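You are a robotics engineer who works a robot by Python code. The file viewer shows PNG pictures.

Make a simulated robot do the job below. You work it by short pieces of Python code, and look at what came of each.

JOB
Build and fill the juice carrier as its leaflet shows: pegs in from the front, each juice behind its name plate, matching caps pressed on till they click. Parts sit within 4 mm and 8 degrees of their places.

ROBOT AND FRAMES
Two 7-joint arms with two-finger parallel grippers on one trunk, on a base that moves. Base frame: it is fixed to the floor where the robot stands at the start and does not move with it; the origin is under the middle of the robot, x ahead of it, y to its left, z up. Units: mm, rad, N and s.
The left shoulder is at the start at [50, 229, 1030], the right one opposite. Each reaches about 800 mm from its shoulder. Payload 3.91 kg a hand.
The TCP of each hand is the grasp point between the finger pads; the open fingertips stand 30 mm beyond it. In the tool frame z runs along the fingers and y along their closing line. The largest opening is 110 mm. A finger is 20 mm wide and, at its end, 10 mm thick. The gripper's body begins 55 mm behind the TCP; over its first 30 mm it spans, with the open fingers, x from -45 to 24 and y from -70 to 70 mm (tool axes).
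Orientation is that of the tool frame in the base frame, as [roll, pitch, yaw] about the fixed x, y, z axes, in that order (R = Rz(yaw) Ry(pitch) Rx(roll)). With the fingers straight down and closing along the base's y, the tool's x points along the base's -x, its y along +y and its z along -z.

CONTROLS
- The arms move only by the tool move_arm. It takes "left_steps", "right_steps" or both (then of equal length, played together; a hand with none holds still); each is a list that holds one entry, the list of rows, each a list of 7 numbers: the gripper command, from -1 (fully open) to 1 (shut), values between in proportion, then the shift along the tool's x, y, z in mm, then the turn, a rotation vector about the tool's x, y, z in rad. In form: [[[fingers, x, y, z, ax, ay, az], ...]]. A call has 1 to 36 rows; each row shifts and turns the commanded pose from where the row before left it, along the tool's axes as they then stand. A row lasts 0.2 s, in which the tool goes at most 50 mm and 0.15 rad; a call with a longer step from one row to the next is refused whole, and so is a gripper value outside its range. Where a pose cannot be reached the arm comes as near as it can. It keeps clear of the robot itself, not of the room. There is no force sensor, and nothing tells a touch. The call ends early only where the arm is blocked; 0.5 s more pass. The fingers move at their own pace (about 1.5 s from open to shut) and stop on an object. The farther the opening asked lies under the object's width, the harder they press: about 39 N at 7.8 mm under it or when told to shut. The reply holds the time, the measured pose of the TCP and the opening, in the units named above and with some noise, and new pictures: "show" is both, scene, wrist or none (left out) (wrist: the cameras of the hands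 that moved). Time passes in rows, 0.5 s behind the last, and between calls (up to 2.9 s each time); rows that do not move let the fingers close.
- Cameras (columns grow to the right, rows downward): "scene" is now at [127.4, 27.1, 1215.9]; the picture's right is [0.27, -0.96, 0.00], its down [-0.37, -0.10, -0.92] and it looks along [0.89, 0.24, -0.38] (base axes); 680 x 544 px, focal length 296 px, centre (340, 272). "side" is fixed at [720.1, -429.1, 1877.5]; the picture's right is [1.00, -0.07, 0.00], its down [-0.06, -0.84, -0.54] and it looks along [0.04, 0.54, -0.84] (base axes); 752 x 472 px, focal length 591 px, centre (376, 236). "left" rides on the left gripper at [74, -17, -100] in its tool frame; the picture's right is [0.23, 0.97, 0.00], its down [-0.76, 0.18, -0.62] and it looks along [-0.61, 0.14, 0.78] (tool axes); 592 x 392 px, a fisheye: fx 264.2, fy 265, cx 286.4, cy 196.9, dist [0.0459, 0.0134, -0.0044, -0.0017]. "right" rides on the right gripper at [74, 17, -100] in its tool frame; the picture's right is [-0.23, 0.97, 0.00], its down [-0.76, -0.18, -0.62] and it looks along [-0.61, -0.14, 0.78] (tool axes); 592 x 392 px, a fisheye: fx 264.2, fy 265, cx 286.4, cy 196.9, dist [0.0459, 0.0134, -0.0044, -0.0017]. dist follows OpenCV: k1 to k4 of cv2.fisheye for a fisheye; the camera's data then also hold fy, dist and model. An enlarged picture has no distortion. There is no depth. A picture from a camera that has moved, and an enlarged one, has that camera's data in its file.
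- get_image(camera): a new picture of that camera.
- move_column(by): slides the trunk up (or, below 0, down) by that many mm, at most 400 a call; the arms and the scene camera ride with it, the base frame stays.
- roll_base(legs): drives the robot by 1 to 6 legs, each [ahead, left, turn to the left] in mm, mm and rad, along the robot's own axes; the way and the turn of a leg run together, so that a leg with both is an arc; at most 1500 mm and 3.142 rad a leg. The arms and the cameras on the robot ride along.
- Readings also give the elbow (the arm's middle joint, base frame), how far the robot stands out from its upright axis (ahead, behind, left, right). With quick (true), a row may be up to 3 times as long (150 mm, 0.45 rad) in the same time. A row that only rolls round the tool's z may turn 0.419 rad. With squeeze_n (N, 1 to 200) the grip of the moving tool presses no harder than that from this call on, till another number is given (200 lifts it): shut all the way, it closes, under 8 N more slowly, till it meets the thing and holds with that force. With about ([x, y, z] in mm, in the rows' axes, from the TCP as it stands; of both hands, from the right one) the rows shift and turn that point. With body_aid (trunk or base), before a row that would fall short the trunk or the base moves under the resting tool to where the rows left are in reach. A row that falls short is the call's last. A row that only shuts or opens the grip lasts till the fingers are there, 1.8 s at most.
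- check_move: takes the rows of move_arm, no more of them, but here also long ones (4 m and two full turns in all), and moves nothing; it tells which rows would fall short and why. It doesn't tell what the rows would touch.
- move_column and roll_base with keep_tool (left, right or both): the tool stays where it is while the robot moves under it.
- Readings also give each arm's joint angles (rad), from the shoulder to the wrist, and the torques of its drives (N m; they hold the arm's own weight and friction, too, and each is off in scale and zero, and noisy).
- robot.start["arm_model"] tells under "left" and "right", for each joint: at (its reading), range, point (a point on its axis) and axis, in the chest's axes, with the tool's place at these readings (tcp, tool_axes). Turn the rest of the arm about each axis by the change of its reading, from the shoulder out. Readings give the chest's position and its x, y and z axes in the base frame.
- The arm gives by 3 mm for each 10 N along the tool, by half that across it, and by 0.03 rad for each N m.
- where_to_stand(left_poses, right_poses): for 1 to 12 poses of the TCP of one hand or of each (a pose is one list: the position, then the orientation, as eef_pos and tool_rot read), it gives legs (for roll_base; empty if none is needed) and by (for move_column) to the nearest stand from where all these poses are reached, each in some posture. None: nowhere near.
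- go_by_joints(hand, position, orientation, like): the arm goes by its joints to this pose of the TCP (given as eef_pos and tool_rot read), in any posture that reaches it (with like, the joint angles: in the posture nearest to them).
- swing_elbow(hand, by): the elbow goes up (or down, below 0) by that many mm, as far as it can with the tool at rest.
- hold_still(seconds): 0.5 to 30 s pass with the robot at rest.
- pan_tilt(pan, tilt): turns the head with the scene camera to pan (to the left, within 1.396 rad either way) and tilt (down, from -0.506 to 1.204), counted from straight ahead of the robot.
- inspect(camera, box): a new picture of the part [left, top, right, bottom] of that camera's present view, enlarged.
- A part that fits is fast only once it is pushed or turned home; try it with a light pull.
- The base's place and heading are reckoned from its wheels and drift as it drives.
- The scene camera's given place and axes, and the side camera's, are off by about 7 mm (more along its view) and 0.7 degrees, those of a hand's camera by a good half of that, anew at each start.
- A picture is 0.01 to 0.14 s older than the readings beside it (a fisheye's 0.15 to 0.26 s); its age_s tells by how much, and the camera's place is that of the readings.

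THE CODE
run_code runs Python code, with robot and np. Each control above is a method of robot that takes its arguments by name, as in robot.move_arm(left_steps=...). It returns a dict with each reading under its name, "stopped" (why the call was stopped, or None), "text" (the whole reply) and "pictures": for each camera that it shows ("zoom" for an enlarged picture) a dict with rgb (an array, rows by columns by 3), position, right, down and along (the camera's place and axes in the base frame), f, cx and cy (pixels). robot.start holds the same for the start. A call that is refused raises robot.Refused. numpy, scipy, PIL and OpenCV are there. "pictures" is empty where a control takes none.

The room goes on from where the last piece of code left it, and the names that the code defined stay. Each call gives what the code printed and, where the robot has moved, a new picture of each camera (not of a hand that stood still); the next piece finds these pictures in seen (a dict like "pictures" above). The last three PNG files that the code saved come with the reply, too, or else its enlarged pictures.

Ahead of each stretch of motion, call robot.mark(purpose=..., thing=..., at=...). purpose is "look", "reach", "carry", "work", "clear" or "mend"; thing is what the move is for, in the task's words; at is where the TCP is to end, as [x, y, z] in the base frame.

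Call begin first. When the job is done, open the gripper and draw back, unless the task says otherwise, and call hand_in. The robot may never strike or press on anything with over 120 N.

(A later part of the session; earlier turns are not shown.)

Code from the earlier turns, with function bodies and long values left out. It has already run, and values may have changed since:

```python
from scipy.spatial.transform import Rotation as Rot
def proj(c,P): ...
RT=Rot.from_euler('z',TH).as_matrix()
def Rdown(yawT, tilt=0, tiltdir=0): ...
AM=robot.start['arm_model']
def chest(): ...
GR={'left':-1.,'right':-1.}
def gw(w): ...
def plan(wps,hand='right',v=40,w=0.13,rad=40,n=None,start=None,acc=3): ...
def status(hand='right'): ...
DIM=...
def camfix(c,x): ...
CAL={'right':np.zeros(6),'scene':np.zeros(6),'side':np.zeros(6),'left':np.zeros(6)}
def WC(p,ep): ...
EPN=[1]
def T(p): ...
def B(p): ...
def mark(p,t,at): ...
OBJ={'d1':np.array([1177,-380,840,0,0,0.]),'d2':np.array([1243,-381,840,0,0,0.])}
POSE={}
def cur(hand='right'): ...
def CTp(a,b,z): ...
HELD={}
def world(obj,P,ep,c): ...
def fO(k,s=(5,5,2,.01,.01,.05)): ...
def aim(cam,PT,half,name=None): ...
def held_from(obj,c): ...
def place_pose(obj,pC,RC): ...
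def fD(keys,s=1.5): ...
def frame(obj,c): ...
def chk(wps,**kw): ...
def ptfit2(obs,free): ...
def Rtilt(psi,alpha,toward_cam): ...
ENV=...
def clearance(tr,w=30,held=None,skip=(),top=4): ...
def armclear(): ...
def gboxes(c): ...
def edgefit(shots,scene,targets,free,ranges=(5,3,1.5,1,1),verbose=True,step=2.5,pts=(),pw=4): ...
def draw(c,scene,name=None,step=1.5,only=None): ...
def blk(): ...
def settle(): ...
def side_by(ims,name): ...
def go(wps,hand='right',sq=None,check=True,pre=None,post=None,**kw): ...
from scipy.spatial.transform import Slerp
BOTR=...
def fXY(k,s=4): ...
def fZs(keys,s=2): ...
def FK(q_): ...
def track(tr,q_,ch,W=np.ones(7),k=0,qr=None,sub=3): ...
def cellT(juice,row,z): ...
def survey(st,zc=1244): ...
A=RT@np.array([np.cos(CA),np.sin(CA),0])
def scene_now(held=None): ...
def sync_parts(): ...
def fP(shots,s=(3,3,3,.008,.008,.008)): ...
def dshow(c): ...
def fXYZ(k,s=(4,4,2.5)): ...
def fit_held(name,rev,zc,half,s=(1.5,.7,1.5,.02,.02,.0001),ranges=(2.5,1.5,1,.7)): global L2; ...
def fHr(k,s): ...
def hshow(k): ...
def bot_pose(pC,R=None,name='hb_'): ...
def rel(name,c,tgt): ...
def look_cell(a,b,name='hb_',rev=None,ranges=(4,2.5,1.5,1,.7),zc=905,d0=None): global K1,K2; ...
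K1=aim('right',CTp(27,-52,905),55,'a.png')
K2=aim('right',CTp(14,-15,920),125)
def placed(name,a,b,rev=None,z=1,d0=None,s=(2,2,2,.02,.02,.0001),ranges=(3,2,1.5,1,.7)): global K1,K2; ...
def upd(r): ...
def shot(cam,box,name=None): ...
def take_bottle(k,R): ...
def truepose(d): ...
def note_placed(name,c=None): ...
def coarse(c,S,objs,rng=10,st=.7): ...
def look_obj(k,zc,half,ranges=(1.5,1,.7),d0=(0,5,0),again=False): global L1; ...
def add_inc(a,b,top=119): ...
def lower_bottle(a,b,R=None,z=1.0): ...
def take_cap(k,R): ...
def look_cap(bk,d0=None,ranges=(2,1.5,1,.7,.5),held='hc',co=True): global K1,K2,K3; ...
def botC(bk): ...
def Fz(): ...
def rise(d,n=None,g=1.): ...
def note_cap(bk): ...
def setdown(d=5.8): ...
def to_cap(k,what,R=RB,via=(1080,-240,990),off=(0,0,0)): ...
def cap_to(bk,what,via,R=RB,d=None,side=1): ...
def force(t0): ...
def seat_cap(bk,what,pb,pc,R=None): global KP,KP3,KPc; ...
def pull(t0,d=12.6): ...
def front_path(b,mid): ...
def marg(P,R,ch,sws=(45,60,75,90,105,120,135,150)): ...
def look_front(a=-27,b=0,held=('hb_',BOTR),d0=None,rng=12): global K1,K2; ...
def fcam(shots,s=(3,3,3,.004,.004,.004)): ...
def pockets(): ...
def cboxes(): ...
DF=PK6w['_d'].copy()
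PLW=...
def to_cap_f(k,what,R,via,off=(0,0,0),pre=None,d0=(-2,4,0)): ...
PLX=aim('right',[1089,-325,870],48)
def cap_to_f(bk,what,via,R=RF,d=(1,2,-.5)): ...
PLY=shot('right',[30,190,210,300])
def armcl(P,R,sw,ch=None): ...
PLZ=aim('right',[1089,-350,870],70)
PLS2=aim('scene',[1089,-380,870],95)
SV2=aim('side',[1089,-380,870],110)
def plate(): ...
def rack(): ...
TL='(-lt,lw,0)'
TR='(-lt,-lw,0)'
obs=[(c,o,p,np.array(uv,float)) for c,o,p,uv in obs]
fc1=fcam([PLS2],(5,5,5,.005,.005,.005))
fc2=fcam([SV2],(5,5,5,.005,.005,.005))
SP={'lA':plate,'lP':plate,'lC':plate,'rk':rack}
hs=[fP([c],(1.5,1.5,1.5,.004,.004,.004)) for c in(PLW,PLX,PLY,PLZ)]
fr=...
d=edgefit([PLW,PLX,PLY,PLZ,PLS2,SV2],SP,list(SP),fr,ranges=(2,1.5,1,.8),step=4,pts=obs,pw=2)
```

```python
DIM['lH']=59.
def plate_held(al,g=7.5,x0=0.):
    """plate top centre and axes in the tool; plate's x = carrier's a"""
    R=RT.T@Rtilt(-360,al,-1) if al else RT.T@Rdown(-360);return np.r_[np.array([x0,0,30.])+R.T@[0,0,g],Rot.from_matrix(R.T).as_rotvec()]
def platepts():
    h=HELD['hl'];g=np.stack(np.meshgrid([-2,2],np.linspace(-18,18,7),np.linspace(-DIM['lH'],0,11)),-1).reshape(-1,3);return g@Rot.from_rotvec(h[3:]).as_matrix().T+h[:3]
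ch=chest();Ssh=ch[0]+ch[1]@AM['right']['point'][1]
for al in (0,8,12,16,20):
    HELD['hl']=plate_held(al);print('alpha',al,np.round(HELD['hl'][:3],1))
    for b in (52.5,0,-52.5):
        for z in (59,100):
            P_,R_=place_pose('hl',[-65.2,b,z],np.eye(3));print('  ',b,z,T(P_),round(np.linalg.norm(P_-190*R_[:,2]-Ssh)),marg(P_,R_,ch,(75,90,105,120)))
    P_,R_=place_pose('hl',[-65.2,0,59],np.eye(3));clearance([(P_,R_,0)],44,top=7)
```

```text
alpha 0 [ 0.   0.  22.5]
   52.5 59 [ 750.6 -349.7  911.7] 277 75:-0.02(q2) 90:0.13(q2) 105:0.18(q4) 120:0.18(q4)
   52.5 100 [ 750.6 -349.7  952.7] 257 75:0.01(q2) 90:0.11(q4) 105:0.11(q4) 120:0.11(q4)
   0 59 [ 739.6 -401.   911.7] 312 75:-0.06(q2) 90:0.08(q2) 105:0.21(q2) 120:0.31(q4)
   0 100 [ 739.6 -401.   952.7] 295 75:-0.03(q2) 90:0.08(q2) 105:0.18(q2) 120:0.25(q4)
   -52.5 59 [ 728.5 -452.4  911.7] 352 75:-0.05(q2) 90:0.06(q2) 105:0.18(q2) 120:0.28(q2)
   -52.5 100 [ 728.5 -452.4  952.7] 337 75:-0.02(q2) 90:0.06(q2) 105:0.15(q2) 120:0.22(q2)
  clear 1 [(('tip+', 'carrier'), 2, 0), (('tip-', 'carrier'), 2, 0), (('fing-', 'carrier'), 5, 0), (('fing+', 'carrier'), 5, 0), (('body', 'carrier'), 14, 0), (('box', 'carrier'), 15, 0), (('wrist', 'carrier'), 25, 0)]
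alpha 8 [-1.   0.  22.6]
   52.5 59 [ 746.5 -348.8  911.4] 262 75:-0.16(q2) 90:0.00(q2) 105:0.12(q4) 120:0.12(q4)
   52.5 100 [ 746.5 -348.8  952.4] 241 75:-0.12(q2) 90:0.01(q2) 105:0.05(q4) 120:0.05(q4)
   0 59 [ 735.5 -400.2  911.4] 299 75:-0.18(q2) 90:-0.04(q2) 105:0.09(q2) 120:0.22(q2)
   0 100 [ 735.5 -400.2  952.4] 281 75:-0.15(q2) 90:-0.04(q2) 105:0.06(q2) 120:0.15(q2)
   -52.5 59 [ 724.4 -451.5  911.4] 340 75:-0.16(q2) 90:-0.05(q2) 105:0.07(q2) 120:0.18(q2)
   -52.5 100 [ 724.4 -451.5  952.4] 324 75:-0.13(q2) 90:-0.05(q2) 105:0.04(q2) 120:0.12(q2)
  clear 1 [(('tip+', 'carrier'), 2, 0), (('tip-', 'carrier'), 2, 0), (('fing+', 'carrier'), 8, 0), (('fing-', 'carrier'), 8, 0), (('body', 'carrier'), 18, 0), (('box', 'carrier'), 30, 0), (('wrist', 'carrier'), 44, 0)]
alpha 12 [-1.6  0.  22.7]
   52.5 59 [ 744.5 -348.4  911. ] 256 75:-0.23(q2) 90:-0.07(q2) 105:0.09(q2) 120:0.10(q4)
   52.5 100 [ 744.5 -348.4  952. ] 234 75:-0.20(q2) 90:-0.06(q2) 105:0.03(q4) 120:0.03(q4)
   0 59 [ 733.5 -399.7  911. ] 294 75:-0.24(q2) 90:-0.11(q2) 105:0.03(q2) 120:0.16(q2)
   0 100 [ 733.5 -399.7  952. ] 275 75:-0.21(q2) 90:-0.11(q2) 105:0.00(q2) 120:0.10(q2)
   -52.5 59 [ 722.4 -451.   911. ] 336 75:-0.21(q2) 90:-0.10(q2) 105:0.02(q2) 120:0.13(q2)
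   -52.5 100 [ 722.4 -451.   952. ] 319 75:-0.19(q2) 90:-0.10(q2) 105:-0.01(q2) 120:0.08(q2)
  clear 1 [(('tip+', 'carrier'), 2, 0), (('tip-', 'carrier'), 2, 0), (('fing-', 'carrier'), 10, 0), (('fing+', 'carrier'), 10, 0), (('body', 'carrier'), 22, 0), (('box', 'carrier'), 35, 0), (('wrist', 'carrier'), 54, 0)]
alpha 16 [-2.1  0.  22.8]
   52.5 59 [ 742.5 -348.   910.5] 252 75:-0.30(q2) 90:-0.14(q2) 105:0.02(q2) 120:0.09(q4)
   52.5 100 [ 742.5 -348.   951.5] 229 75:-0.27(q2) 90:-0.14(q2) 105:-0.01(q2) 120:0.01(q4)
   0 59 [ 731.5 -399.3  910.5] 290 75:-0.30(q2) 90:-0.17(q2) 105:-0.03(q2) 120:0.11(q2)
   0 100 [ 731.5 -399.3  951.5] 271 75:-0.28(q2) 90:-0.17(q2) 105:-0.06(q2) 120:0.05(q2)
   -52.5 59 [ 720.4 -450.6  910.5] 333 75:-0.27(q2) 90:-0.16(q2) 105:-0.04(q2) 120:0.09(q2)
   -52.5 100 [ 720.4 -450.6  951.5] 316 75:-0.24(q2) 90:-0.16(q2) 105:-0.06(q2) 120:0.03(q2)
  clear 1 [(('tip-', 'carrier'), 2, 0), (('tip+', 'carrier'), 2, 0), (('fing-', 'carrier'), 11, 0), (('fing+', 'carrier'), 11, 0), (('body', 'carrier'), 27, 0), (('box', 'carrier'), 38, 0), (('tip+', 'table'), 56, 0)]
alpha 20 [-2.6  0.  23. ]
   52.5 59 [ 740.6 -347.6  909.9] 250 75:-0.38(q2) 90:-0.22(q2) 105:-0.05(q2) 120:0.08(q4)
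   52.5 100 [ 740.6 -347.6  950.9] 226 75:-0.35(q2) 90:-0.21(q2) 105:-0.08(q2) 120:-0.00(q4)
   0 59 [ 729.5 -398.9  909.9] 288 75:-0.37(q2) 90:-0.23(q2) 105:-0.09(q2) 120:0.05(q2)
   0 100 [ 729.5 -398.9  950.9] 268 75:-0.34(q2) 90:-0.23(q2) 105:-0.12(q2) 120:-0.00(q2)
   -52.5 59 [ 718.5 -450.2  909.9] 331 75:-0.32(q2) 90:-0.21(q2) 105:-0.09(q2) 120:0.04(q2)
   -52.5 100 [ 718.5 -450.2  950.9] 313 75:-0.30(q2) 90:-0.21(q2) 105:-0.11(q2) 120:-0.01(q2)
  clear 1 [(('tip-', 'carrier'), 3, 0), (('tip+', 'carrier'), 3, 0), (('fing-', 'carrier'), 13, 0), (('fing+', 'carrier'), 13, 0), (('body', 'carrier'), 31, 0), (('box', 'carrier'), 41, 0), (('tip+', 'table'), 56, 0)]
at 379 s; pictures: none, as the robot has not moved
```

```python
RACK=['lA','lP','lC']
def Rpl(k): return Rdown(-360+np.degrees(OBJ['rk'][5]))
def grasp_pl(k,g=7.5): return B(OBJ[k][:3]+[0,0,30-g])
ENV['plates']=(1070,1096,-461,-296,830,850)
for k in RACK: ENV[k]=(OBJ[k][0]-3,OBJ[k][0]+3,OBJ[k][1]-18,OBJ[k][1]+18,830,892)
P,R0=cur();k='lC';R=Rpl(k);Pg=grasp_pl(k)+[0,0,26]+RT@[1,-4,0]
Rm=Slerp([0,1],Rot.from_matrix([R0,R]))
wps=[(P-22*R0[:,2],R0,None,5,14),(np.r_[(P-8*A+RT@[0,-12,0])[:2],1068],Rm(.25).as_matrix(),gw(42),22),(B([930,-410,1075]),Rm(.75).as_matrix(),gw(48),70),(Pg+[0,0,45]-RT@[6,0,0],R,None,25,38),(Pg,R,None,0,25)]
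tr=plan(wps);clearance(tr[:4],38,top=4);clearance(tr[3:],48,top=6);print(chk(wps))
for sw in (75,90,105): print(sw,armcl(grasp_pl(k),R,sw))
print([ (np.round(WC(p,EPN[0])).tolist()) for p,_,_ in tr[:9]])
```

```text
clear 4 [(('tip+', 'carrier'), 2, 0), (('tip-', 'carrier'), 4, 0), (('fing-', 'carrier'), 9, 0), (('fing+', 'carrier'), 9, 0)]
  clear 13 [(('tip+', 'lC'), 18, 12), (('tip-', 'carrier'), 20, 0), (('tip+', 'lP'), 20, 12), (('tip-', 'lC'), 20, 12), (('tip+', 'carrier'), 21, 0), (('fing-', 'carrier'), 32, 0)]
every row is in reach
75 [array([ 787., -395., 1143.]), [('board', 80)], [('board', 73)]]
90 [array([ 792., -403., 1175.]), [('board', 107)], [('board', 105)]]
105 [array([ 801., -404., 1207.]), [('board', 133)], [('leaflet5', 127)]]
[[-34.0, 52.0, 143.0], [-35.0, 52.0, 152.0], [-37.0, 50.0, 175.0], [-38.0, 44.0, 213.0], [-17.0, 39.0, 239.0], [22.0, 37.0, 240.0], [61.0, 35.0, 242.0], [100.0, 33.0, 239.0], [137.0, 32.0, 230.0]]
at 379 s; pictures: scene, side
```

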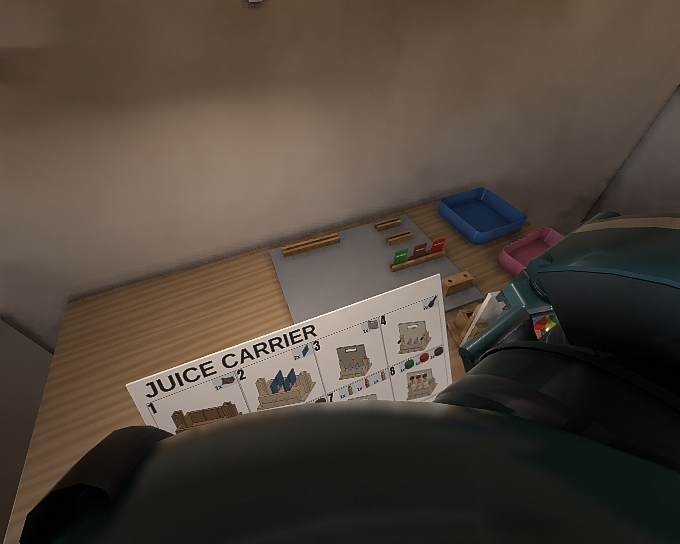

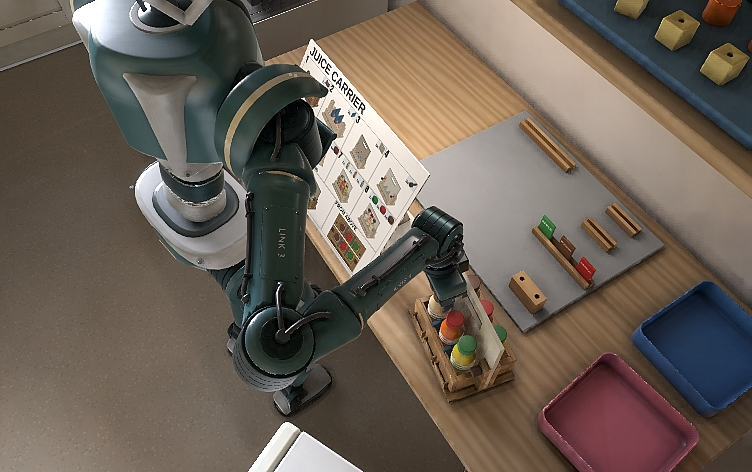

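```python
def look_plate(k,d0=(-1,4,0),dims=False,again=False):
    global L1,L3
    if not again: settle();L1=aim('right',OBJ[k][:3]-[0,0,22],40);L3=aim('right',[1082,-380 if len(RACK)>1 else OBJ[k][1],862],95)
    S={n:plate for n in RACK};S['rk']=rack;g=fP([L1,L3],(4,4,3,.004,.004,.004));g[1](np.r_[RT@np.array(d0,float),0,0,0])
    s=coarse(L3,S,list(S),8,.5);g[1](np.r_[RT@(np.array(d0,float)-s),0,0,0])
    edgefit([L1,L3],S,list(S),[g]+[fO(n,(.6,.6,.2,.0005,.01,.01)) for n in RACK],ranges=(1.5,1,.7,.5),step=3);dshow(L1)
    h=held_from(k,L1);print(k,'in tool',np.round(h[:3],2),np.round(np.degrees((Rot.from_rotvec(h[3:])*Rot.from_rotvec(plate_held(0)[3:]).inv()).as_rotvec()),2));POSE['right']=L1['tcp']
    side_by([draw(L1,S),draw(L3,S)],'a.png');side_by([L1['rgb'],L3['rgb']],'b.png')
mark('reach','CARROT name plate',T(grasp_pl('lC')))
if go(wps): armclear();look_plate('lC')
```

```text
right t 382.4 TCP [1081.2 -444.8  941.8] z-axis [-0.003 -0.001 -1.   ] x-axis [-0.999  0.041  0.003] w 47.8 
  q [1.363, 1.237, -1.695, 1.009, 1.686, -1.269, -0.019] elbow [ 797.  -407.3 1219.9] chest z 1246.8 
  tq [7.72, 2.83, 4.43, 0.64, -0.05, -0.05, -0.09] stopped None
  rows 16 miss [-1.5 -3.7  2. ] rot [-0.08  0.16 -0.5 ]
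  forearm [('board', 149), ('shelf', 161)]  upper [('leaflet5', 134), ('board', 150)]
   [('right', 'lP', 82, 0.08), ('right', 'lC', 179, 0.06), ('right', 'rk', 220, 0.18), ('right', 'lA', 164, 0.16), ('right', 'lP', 170, 0.18), ('right', 'lC', 179, 0.19), ('right', 'rk', 522, 0.22)]
  true-read [ 0.8  4.3 -4.1] [ 0.08 -0.02 -0.14] true TCP [1081.7 -440.6  938.2]
lC in tool [ 0.59  4.18 46.96] [ 0.03  0.61 -0.21]
at 383 s; pictures: scene, right, side, a.png, b.png
```

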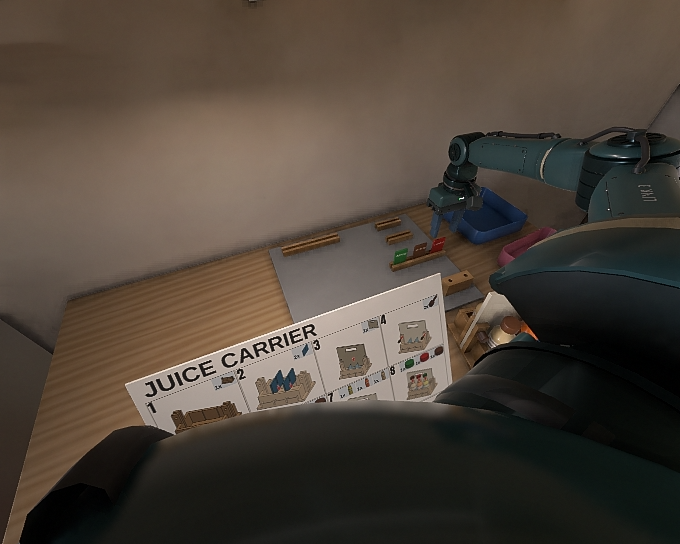

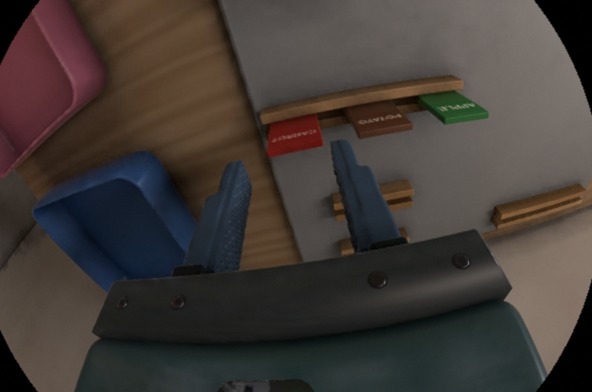

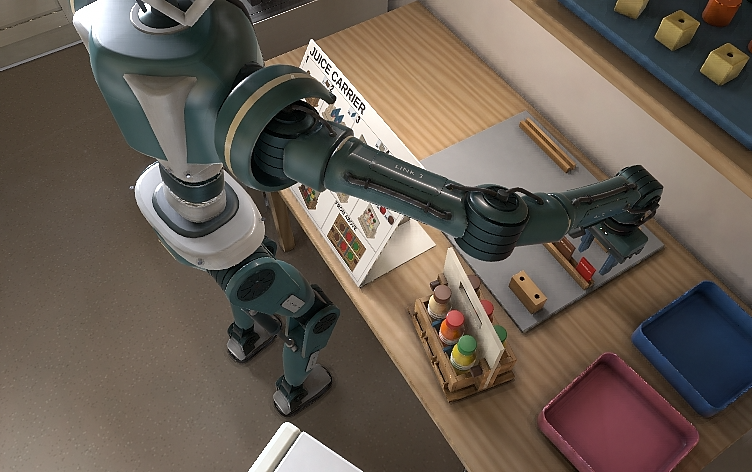

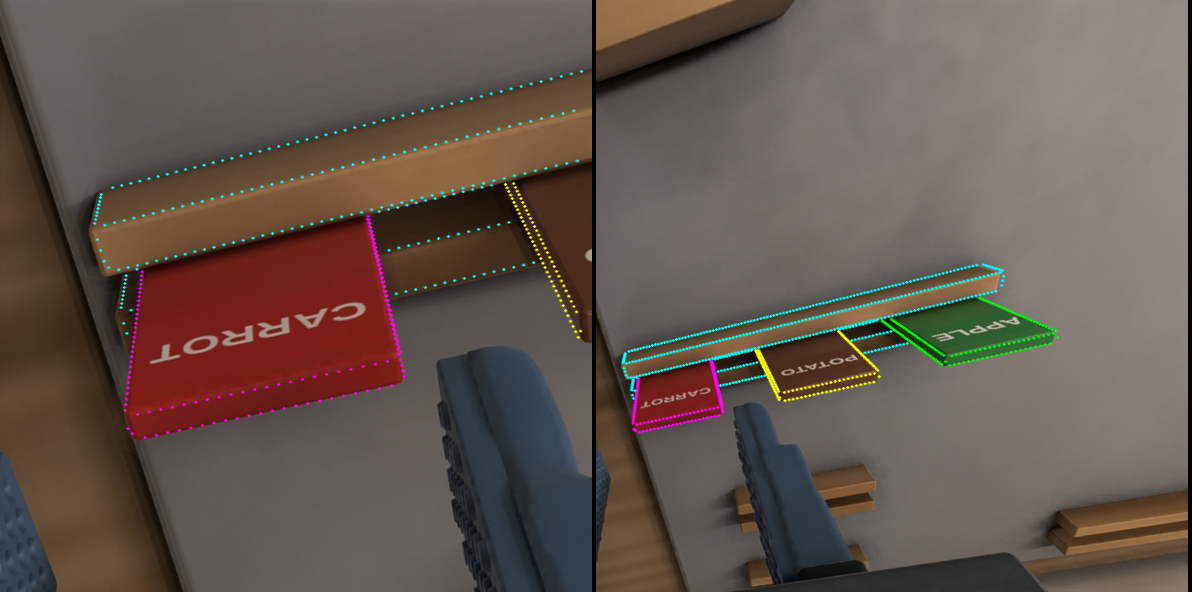

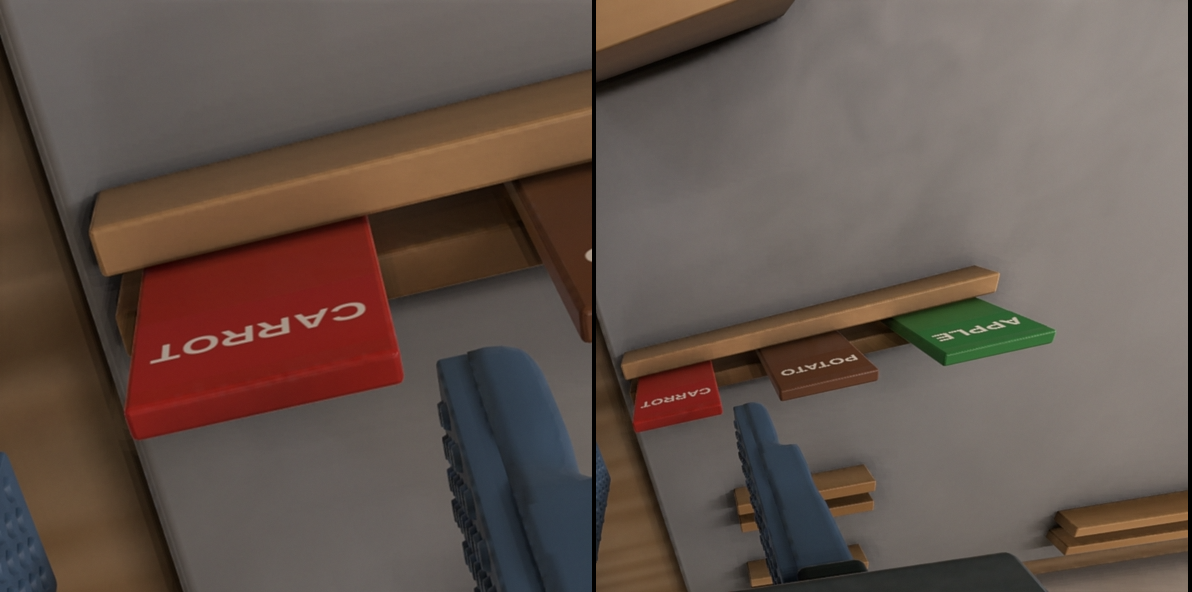

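```python
N1=aim('scene',[1082,-425,895],70);N2=aim('side',[1082,-425,895],80)
S={n:plate for n in RACK};S['rk']=rack
def gb(): return gboxes(N1)
side_by([draw(N1,dict(S,tool=gb)),draw(N2,dict(S,tool=gb))],'a.png');side_by([N1['rgb'],N2['rgb']],'b.png')
```

```text
at 383 s; pictures: a.png, b.png
```

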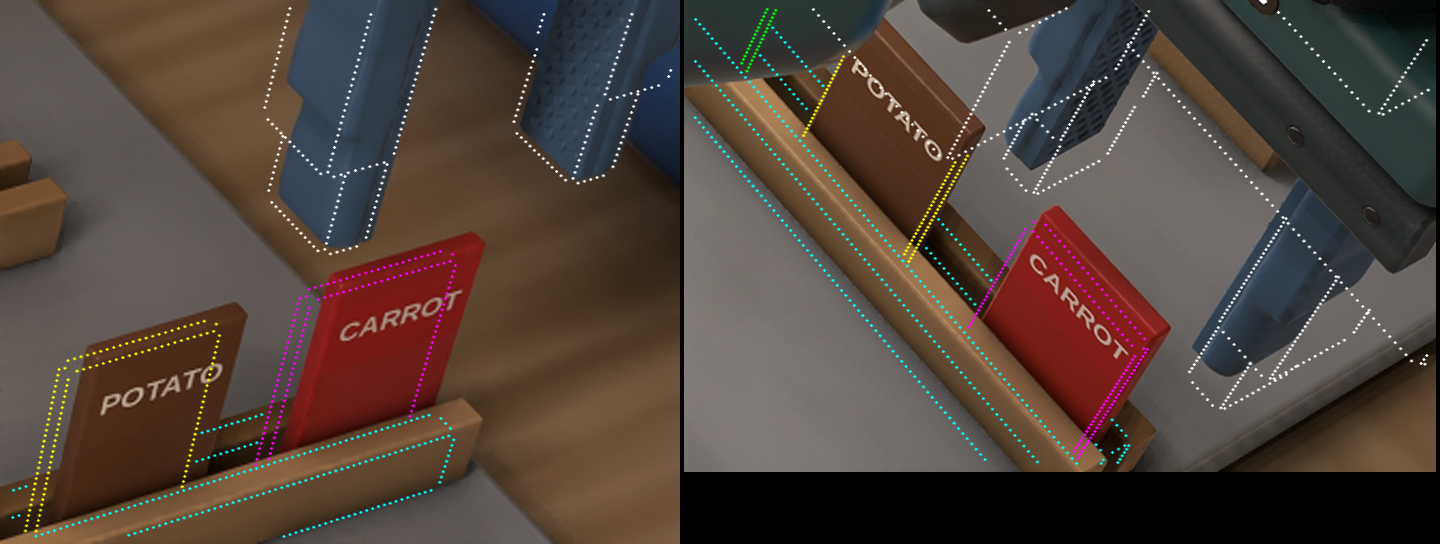

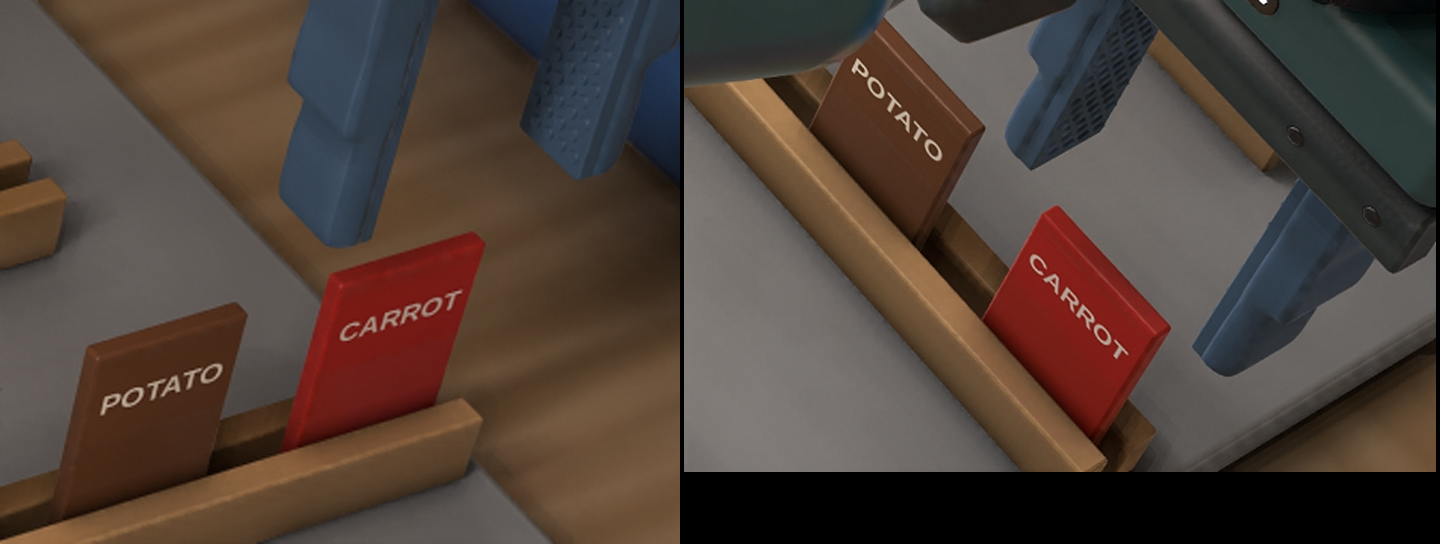

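```python
w2=N1['w']/2
def tipP(sx,sy,c): return (sx*DIM['fx'],sy*(c['w']/2+DIM['fo']),DIM['fz'])
ob2=[(N1,'tool',tipP(1,-1,N1),(582,180)),(N1,'tool',tipP(-1,-1,N1),(522,129)),(N1,'tool',tipP(1,1,N1),(371,240)),
(N2,'tool',tipP(1,1,N2),(347,169)),(N2,'tool',tipP(-1,1,N2),(419,130)),(N2,'tool',tipP(1,-1,N2),(510,347))]
ob3=[(N1,'lC',TL,(341,283)),(N1,'lC',TR,(485,243)),(N1,'lP',TL,(99,355)),(N1,'lP',TR,(247,314)),(N2,'lC',TL,(359,212)),(N2,'lC',TR,(473,334)),(N1,'rk','(-ro,-rL,rH)',(483,420)),(N1,'rk','(-ro,-rL,0)',(472,473))]
ob2=[(c,o,p,np.array(uv,float)) for c,o,p,uv in ob2];ob3=[(c,o,p,np.array(uv,float)) for c,o,p,uv in ob3]
g=fP([L1,L3,N1,N2],(3,3,3,.004,.004,.004));g[1](L1['_d'].copy())
f1=fcam([N1],(6,6,6,.006,.006,.006));f2=fcam([N2],(6,6,6,.006,.006,.006))
ptfit2(ob2+ob3,[f1,f2])
for it in range(2):
    fr=[g,f1,f2,fc1,fc2]+[fO(k,(3,3,3,.001,.02,.02)) for k in RACK]+[fO('rk',(.5,.5,.1,.001,.001,.01)),fD(['lw','lt','rL','rH','ro','rg'],1.)]
    edgefit([L1,L3,N1,N2,PLS2,SV2],S,list(S),fr,ranges=(1.5,1,.7),step=3,pts=ob2,pw=4,verbose=it==1)
    dshow(L1);print({k:(np.round(OBJ[k][:3],2),np.round(np.degrees(OBJ[k][3:]),2)) for k in('lA','lP','lC','rk')},{k:round(DIM[k],2) for k in('lw','lt','rL','rH','ro','rg')});print(np.round(held_from('lC',L1)[:3],2))
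print([np.round(proj(camfix(c,CAL[c['cam']]),world(o,np.array([p]),c['ep'],c))[0]-uv,1) for c,o,p,uv in ob2])
side_by([draw(N1,dict(S,tool=gb)),draw(N2,dict(S,tool=gb))],'a.png');side_by([draw(L1,S),draw(L3,S)],'b.png')
```

```text
res px [-3.6  2.4  0.3  0.1 -3.   2.2  2.1  0.6 -1.1  2.5 -2.3  1.5  0.6  0.3  4.3 -2.6 -1.5  0.9  3.6 -2.8  1.7 -4.2 -0.3 -0.4  3.5 -1.5 -4.1  1. ]
  true-read [-0.2  4.3 -1.4] [ 0.22 -0.04 -0.03] true TCP [1080.7 -440.6  941. ]
{'lA': (array([1084.07, -320.73,  892.73]), array([-0.03,  0.18, -1.77])), 'lP': (array([1082.77, -378.71,  892.15]), array([-0.03,  0.77, -1.4 ])), 'lC': (array([1080.75, -436.27,  892.53]), array([-0.06,  0.46, -1.76])), 'rk': (array([1081.93, -378.35,  832.67]), array([-0.04,  0.  , -1.78]))} {'lw': 17.64, 'lt': 2.16, 'rL': 81.24, 'rH': 16.86, 'ro': 10.93, 'rg': 3.23}
[ 0.13  4.29 48.48]
   [('right', 'lP', 81, 0.12), ('right', 'lC', 172, 0.19), ('right', 'rk', 272, 0.07), ('right', 'lA', 175, 0.1), ('right', 'lP', 172, 0.2), ('right', 'lC', 172, 0.26), ('right', 'rk', 544, 0.11), ('scene', 'lP', 166, 0.12), ('scene', 'lC', 165, 0.16), ('scene', 'rk', 265, 0.1), ('side', 'lP', 110, 0.21), ('side', 'lC', 169, 0.17), ('side', 'rk', 361, 0.09), ('scene', 'lA', 167, 0.1), ('scene', 'lP', 166, 0.1), ('scene', 'lC', 167, 0.09), ('scene', 'rk', 551, 0.07), ('side', 'lA', 169, 0.1), ('side', 'lP', 169, 0.13), ('side', 'lC', 158, 0.09), ('side', 'rk', 454, 0.06)]
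  true-read [-0.2  4.3 -1. ] [ 0.33 -0.06  0.08] true TCP [1080.7 -440.6  941.4]
{'lA': (array([1083.8 , -320.49,  893.13]), array([-0.04,  0.08, -1.87])), 'lP': (array([1082.56, -378.56,  892.47]), array([-0.03,  0.69, -1.38])), 'lC': (array([1080.63, -436.18,  892.79]), array([-0.06,  0.43, -1.62])), 'rk': (array([1081.95, -378.39,  832.66]), array([-0.04, -0.  , -1.69]))} {'lw': 17.55, 'lt': 2.25, 'rL': 81.35, 'rH': 16.9, 'ro': 10.92, 'rg': 3.23}
[ 0.21  4.25 48.59]
[array([-2.6,  0.8]), array([ 0.9, -1.8]), array([-0.1, -0.7]), array([ 1.4, -0.4]), array([-2. ,  0.9]), array([-0. ,  0.4])]
at 383 s; pictures: a.png, b.png
```

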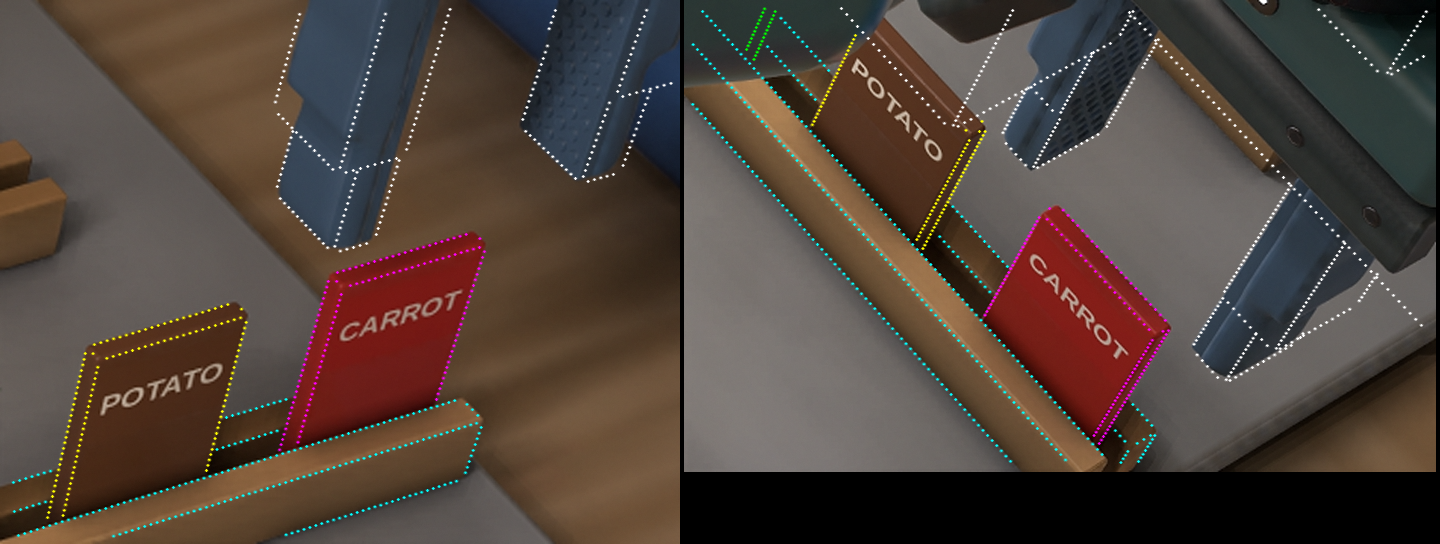

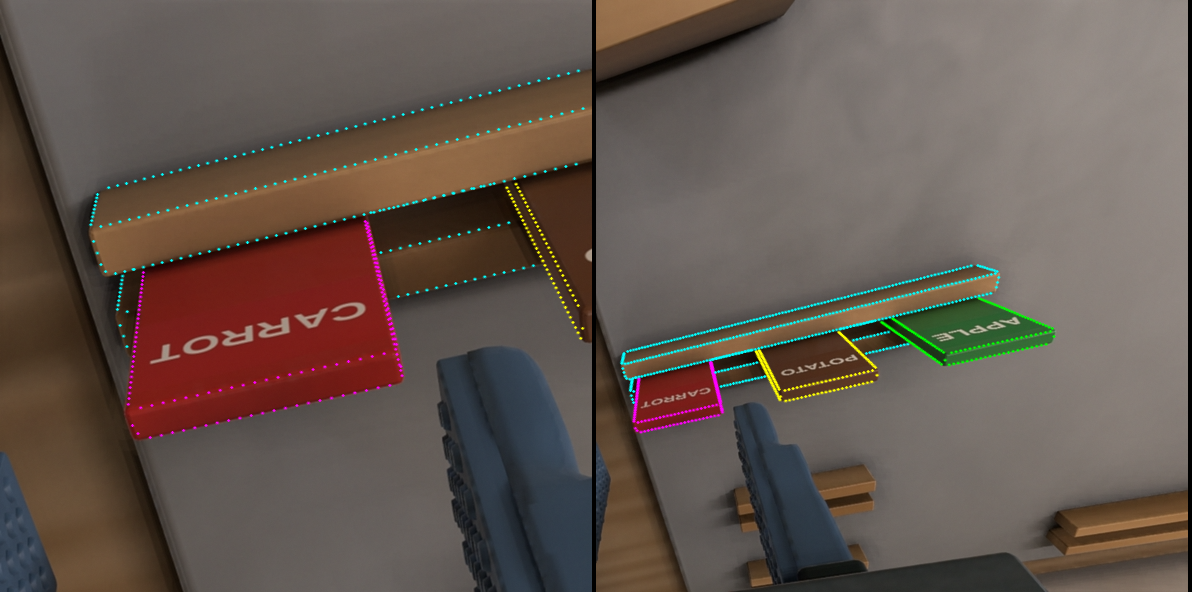

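```python
DIM['lH']=60.2
for k in RACK: OBJ[k][2]=892.8;OBJ[k][3:]=[0,0,OBJ['rk'][5]]
POSE['right']=L1['tcp'];R=Rpl('lC');Pg=grasp_pl('lC',8)
go([(Pg+[0,0,13],R,None,4,12),(Pg,R,gw(44),0,8)]);look_plate('lC',d0=(0,4,-1))
```

```text
right t 384.2 TCP [1083.7 -441.5  913.8] z-axis [-0.002 -0.006 -1.   ] x-axis [-1.     0.027  0.002] w 44.5 
  q [1.299, 1.203, -1.695, 0.976, 1.7, -1.206, -0.035] elbow [ 805.  -402.  1209.7] chest z 1246.8 
  tq [7.43, 2.54, 4.26, 0.04, 0.09, -0.05, -0.17] stopped None
  rows 5 miss [ 3.  -5.3 -1. ] rot [-0.33  0.14  0.17]
   [('right', 'lP', 62, 0.18), ('right', 'lC', 165, 0.13), ('right', 'rk', 239, 0.05), ('right', 'lA', 174, 0.1), ('right', 'lP', 151, 0.2), ('right', 'lC', 169, 0.21), ('right', 'rk', 501, 0.07)]
  true-read [-1.9  5.2 -0.7] [ 0.15  0.01 -0.01] true TCP [1081.7 -436.2  913.1]
lC in tool [ 1.13 -0.03 20.33] [-0.18 -0.02  0.24]
at 385 s; pictures: scene, right, side, a.png, b.png
```

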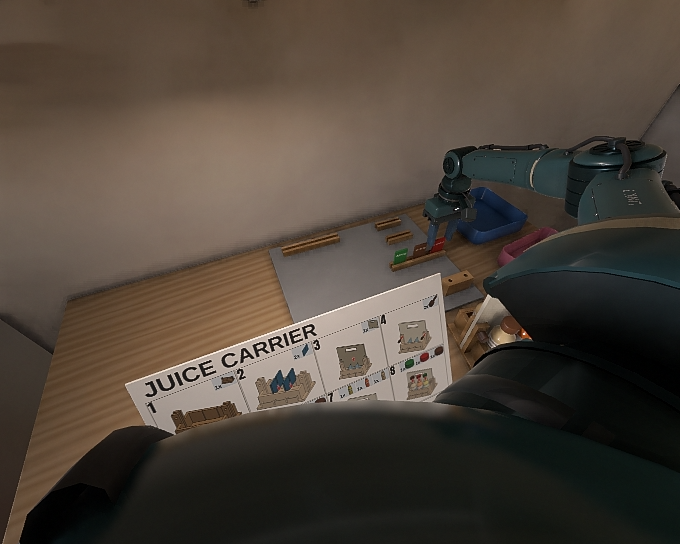

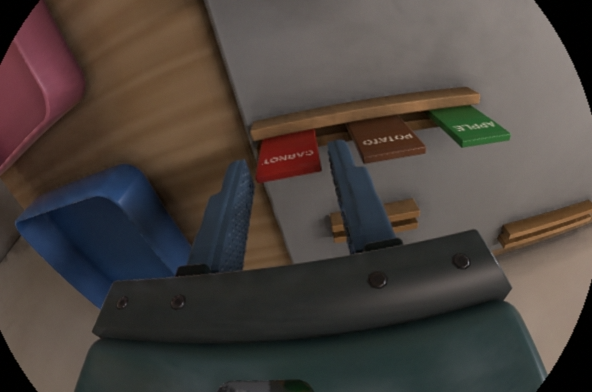

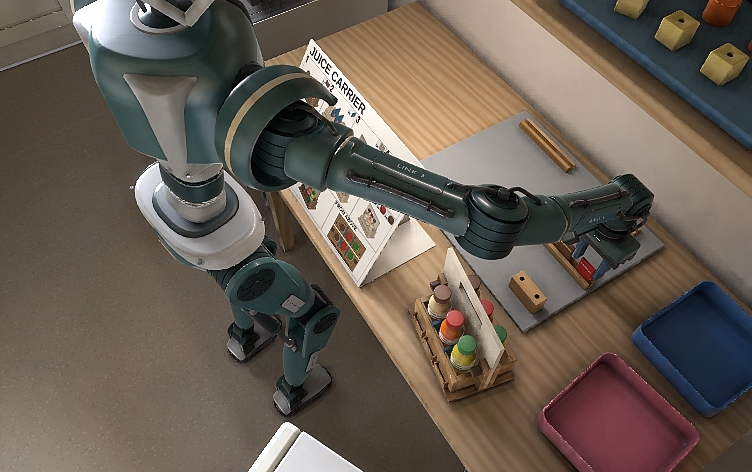

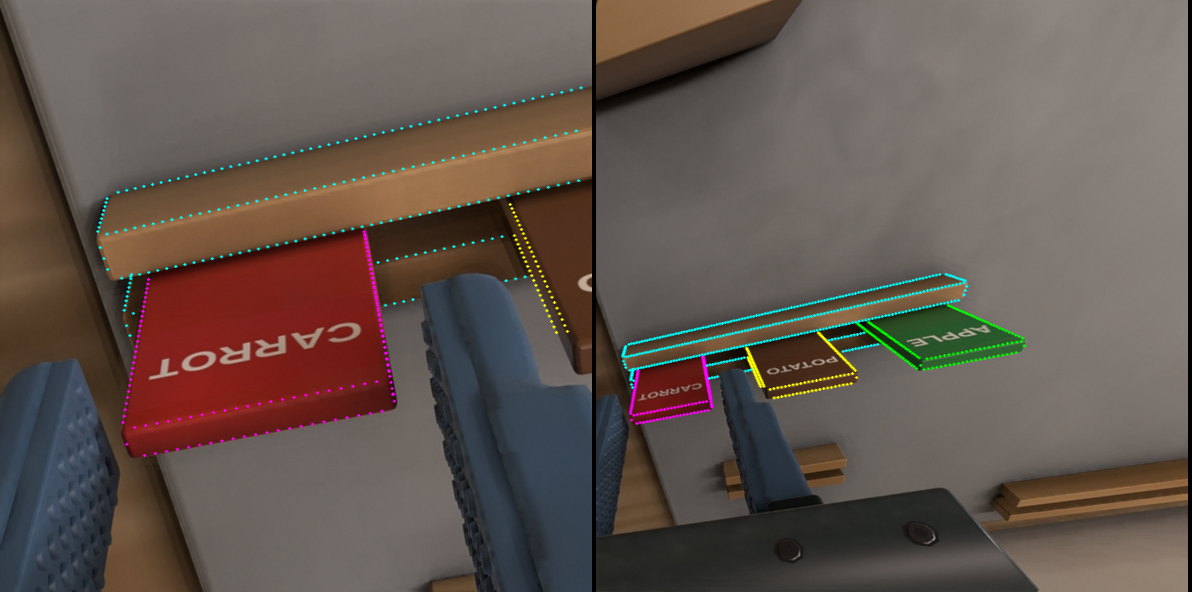

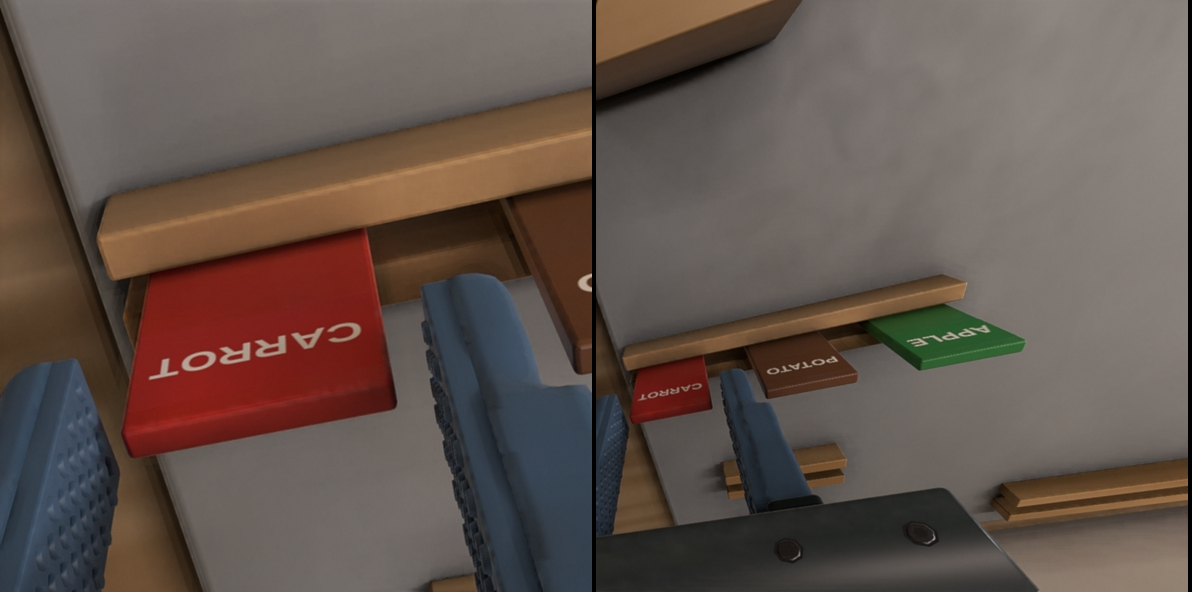

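```python
h_before=held_from('lC',L1)
upd(robot.move_arm(right_steps=[[[gw(41),0,0,-2.2,0,0,0],[1.,0,0,0,0,0,0]]],squeeze_n=25));GR['right']=1.;status()
def fit_plate(s=(1.5,.7,1.5,.01,.03,.03),ranges=(2,1.5,1,.7),extra=(),dims=(),again=False):
    global L2
    if not again: settle();P_,R_=cur();h=HELD['hl'];L2=aim('right',T(P_+R_@(h[:3]+[0,0,24])),38)
    S={'hl':plate};S.update({n:plate for n in RACK if n in extra});
    if 'rk' in extra: S['rk']=rack;fP([L2])[1](L1['_d'].copy())
    edgefit([L2],S,['hl'],[fHr('hl',s)]+([fD(list(dims),1.)] if dims else []),ranges=ranges,step=3);plshow();side_by([draw(L2,S),L2['rgb']],'a.png')
def plshow():
    h=HELD['hl'];print('  plate top in tool',np.round(h[:3],2),'turn (tool x,y,z) deg',np.round(np.degrees((Rot.from_rotvec(h[3:])*Rot.from_rotvec(plate_held(0)[3:]).inv()).as_rotvec()),2),'bottom',np.round(h[:3]+Rot.from_rotvec(h[3:]).apply([0,0,-DIM['lH']]),2))
HELD['hl']=h_before+[0,0,1.5,0,0,0];fit_plate(extra=('rk',))
```

```text
right t 385.9 TCP [1082.4 -441.5  916.4] z-axis [-0.003 -0.008 -1.   ] x-axis [-1.     0.029  0.003] w 34.9 
  q [1.302, 1.21, -1.693, 0.984, 1.696, -1.21, -0.031] elbow [ 802.3 -403.2 1211.8] chest z 1246.8 
  tq [7.63, 2.78, 5.06, -0.13, 0.09, -0.23, -0.13] stopped None
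   [('right', 'hl', 125, 0.09)]
  plate top in tool [ 1.05  0.55 21.44] turn (tool x,y,z) deg [-0.37  0.63  0.05] bottom [ 1.71  0.94 81.63]
at 386 s; pictures: scene, right, side, a.png
```

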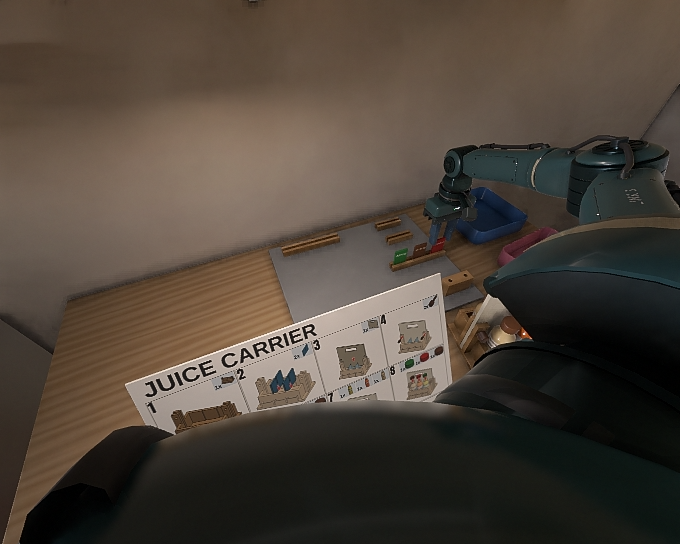

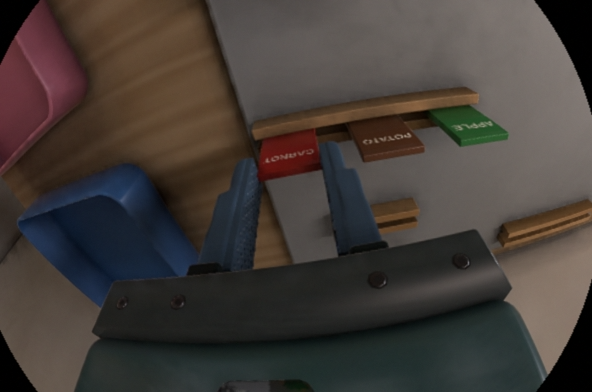

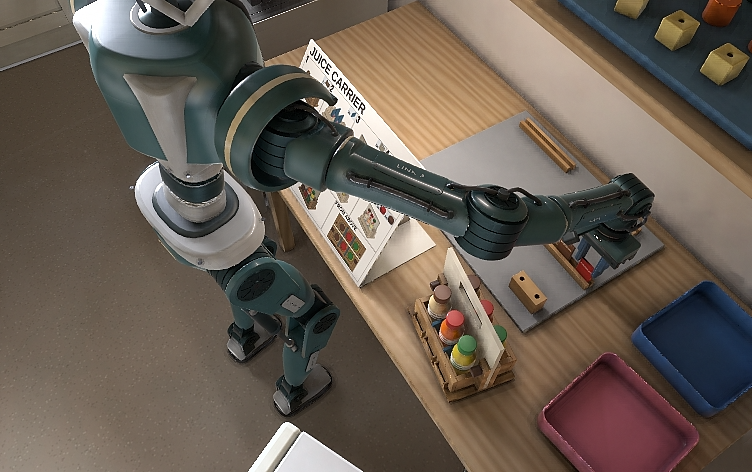

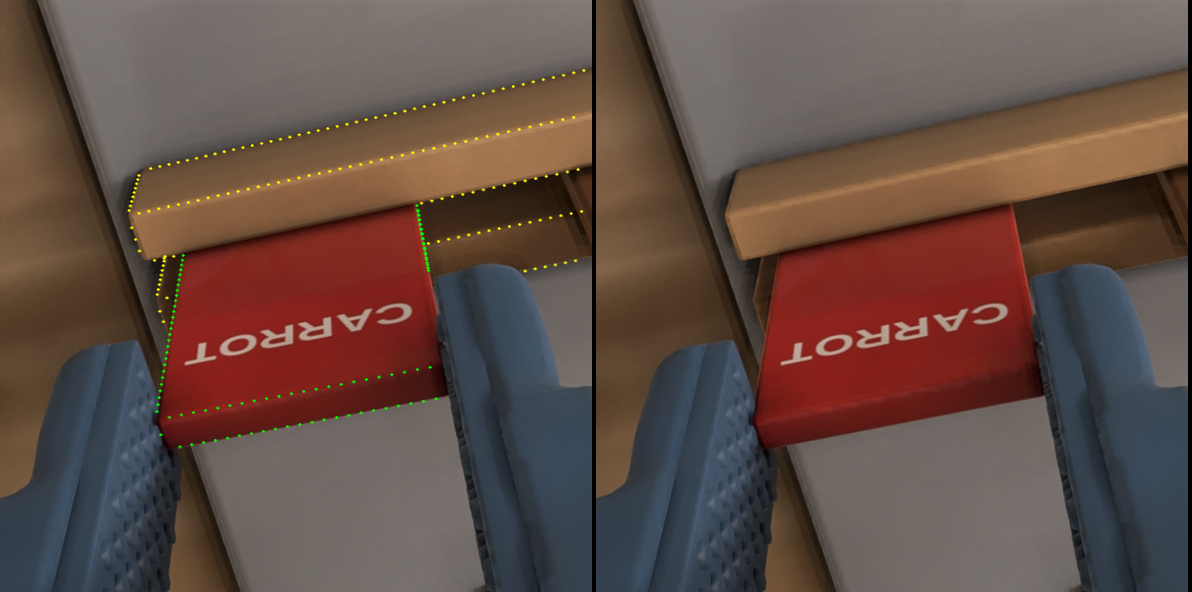

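```python
RACK.remove('lC');ENV.pop('lC')
I3=np.eye(3)
def plate_path(b,via,bx=None):
    P,R0=cur();Ph,Rh=place_pose('hl',[-71,b,96],I3);Rm=Slerp([0,1],Rot.from_matrix([R0,Rh]))(.5).as_matrix();bx=min(b,15) if bx is None else bx
    return [(P+[0,0,55],R0,None,22,22),(B(via),Rm,None,70),(*place_pose('hl',[35,bx+8,266],I3),None,30),(*place_pose('hl',[-74,bx,262],I3),None,45,36),(Ph,Rh,None,0,30)]
cur();truepose((0,3.5,-.8));wps=plate_path(0,(1010,-425,1085));tr=plan(wps)
clearance(tr[3:],35,platepts(),top=6);print(chk(wps));print([np.round(WC(p,EPN[0])).tolist() for p,_,_ in tr])
```

```text
clear 18 [(('held', 'carrier'), 7, 17), (('tip-', 'carrier'), 12, 17), (('tip+', 'carrier'), 12, 17), (('fing-', 'carrier'), 15, 17), (('fing+', 'carrier'), 16, 17), (('box', 'carrier'), 23, 17)]
every row is in reach
[[278.0, 36.0, 92.0], [278.0, 36.0, 106.0], [277.0, 36.0, 127.0], [269.0, 36.0, 153.0], [249.0, 35.0, 186.0], [227.0, 34.0, 217.0], [199.0, 32.0, 242.0], [165.0, 27.0, 260.0], [129.0, 22.0, 269.0], [92.0, 16.0, 277.0], [55.0, 11.0, 283.0], [19.0, 7.0, 287.0], [-15.0, 4.0, 286.0], [-48.0, 1.0, 281.0], [-69.0, -0.0, 260.0], [-72.0, -0.0, 232.0], [-72.0, -0.0, 203.0], [-71.0, -0.0, 175.0], [-71.0, -0.0, 146.0], [-70.0, -0.0, 127.0], [-70.0, -0.0, 117.0]]
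at 386 s; pictures: scene, side
```

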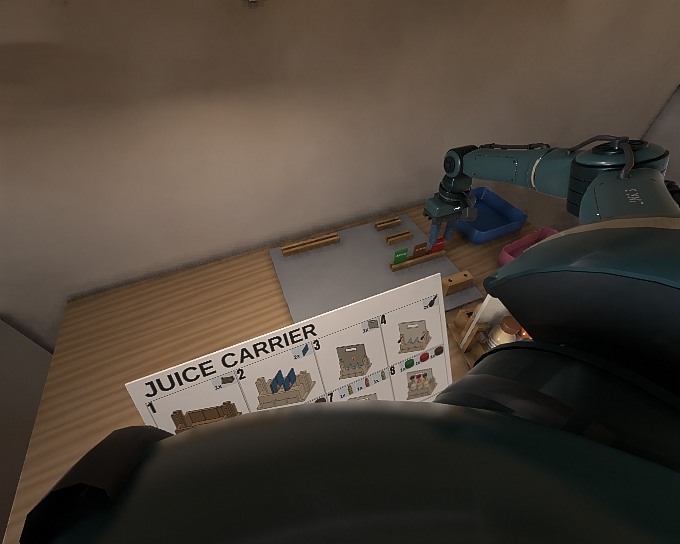

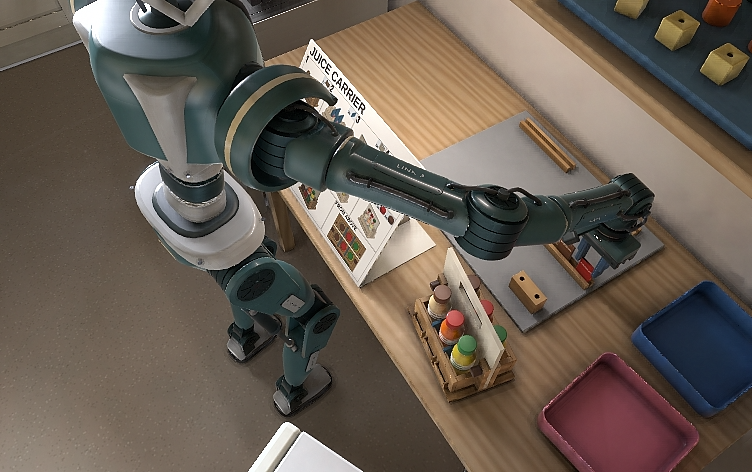

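```python
def look_pocket(b,d0=None,held=True,co=True,again=False,s=(.4,.3,.3,.004,.02,.01),ranges=(2,1.5,1,.7,.5)):
    global K1,K2,K3
    if not again: settle();K1=aim('right',CTp(-65,b,868),36);K2=aim('right',CTp(-50,b*.4,880),115);K3=aim('right',CTp(-65,b,852),27)
    S=scene_now(('hl',plate) if held else None);sh=[K1,K2,K3];g=fP(sh,(4,4,4,.004,.004,.006))
    if d0 is not None: g[1](d0.copy())
    if co: s_=coarse(K2,S,['C','D1','D2'],6,.6);g[1](K1['_d']-np.r_[RT@s_,0,0,0])
    tg=['C','D1','D2']+(['hl'] if held else [])
    edgefit(sh,S,tg,[g]+([fHr('hl',s)] if held else []),ranges=ranges,step=3,verbose=False)
    dshow(K1);POSE['right']=K1['tcp'];side_by([draw(c,S,only=tg) for c in(K1,K3,K2)],'a.png');side_by([c['rgb'] for c in(K1,K3,K2)],'b.png')
    if held:
        plshow();R,t=frame('hl',K1);Rc,tc=frame('C',K1);top=(t-tc)@Rc;Q=Rc.T@R;bot=top-Q[:,2]*DIM['lH']
        print('  plate top',np.round(top,2),'bottom',np.round(bot,2),'turn (a,b,z) deg',np.round(np.degrees(Rot.from_matrix(Q).as_rotvec()),2));return top,bot
mark('carry','CARROT name plate',T(place_pose('hl',[-65.2,0,61],I3)[0]))
if go(wps): armclear();r=look_pocket(0,d0=DF)
```

```text
right t 391.0 TCP [ 733.4 -404.   948.7] z-axis [ 0.007 -0.01  -1.   ] x-axis [-0.977  0.213 -0.009] w 34.9 
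  q [1.485, 2.409, -1.972, 2.265, 1.306, -1.175, 0.295] elbow [ 457.1 -404.  1256.7] chest z 1247.1 
  tq [-5.09, -0.01, 4.31, 2.02, -0.06, -0.03, -0.08] stopped None
  rows 21 miss [-1.2 -3.6  1.1] rot [-0.06  0.12 -0.21]
  forearm [('board', 97), ('leaflet5', 168)]  upper [('leaflet5', 192), ('leaflet4', 207)]
  true-read [ 1.4  0.2 -0.1] [ 0.16 -0.04  0.42] true TCP [ 735.1 -403.8  948.4]
  plate top in tool [ 1.13  0.5  21.38] turn (tool x,y,z) deg [-0.33  0.1   0.07] bottom [ 1.24  0.85 81.58]
  plate top [-69.89  -3.26  96.84] bottom [-69.44  -3.23  36.64] turn (a,b,z) deg [ 0.03 -0.43  0.2 ]
at 391 s; pictures: scene, right, side, a.png, b.png
```

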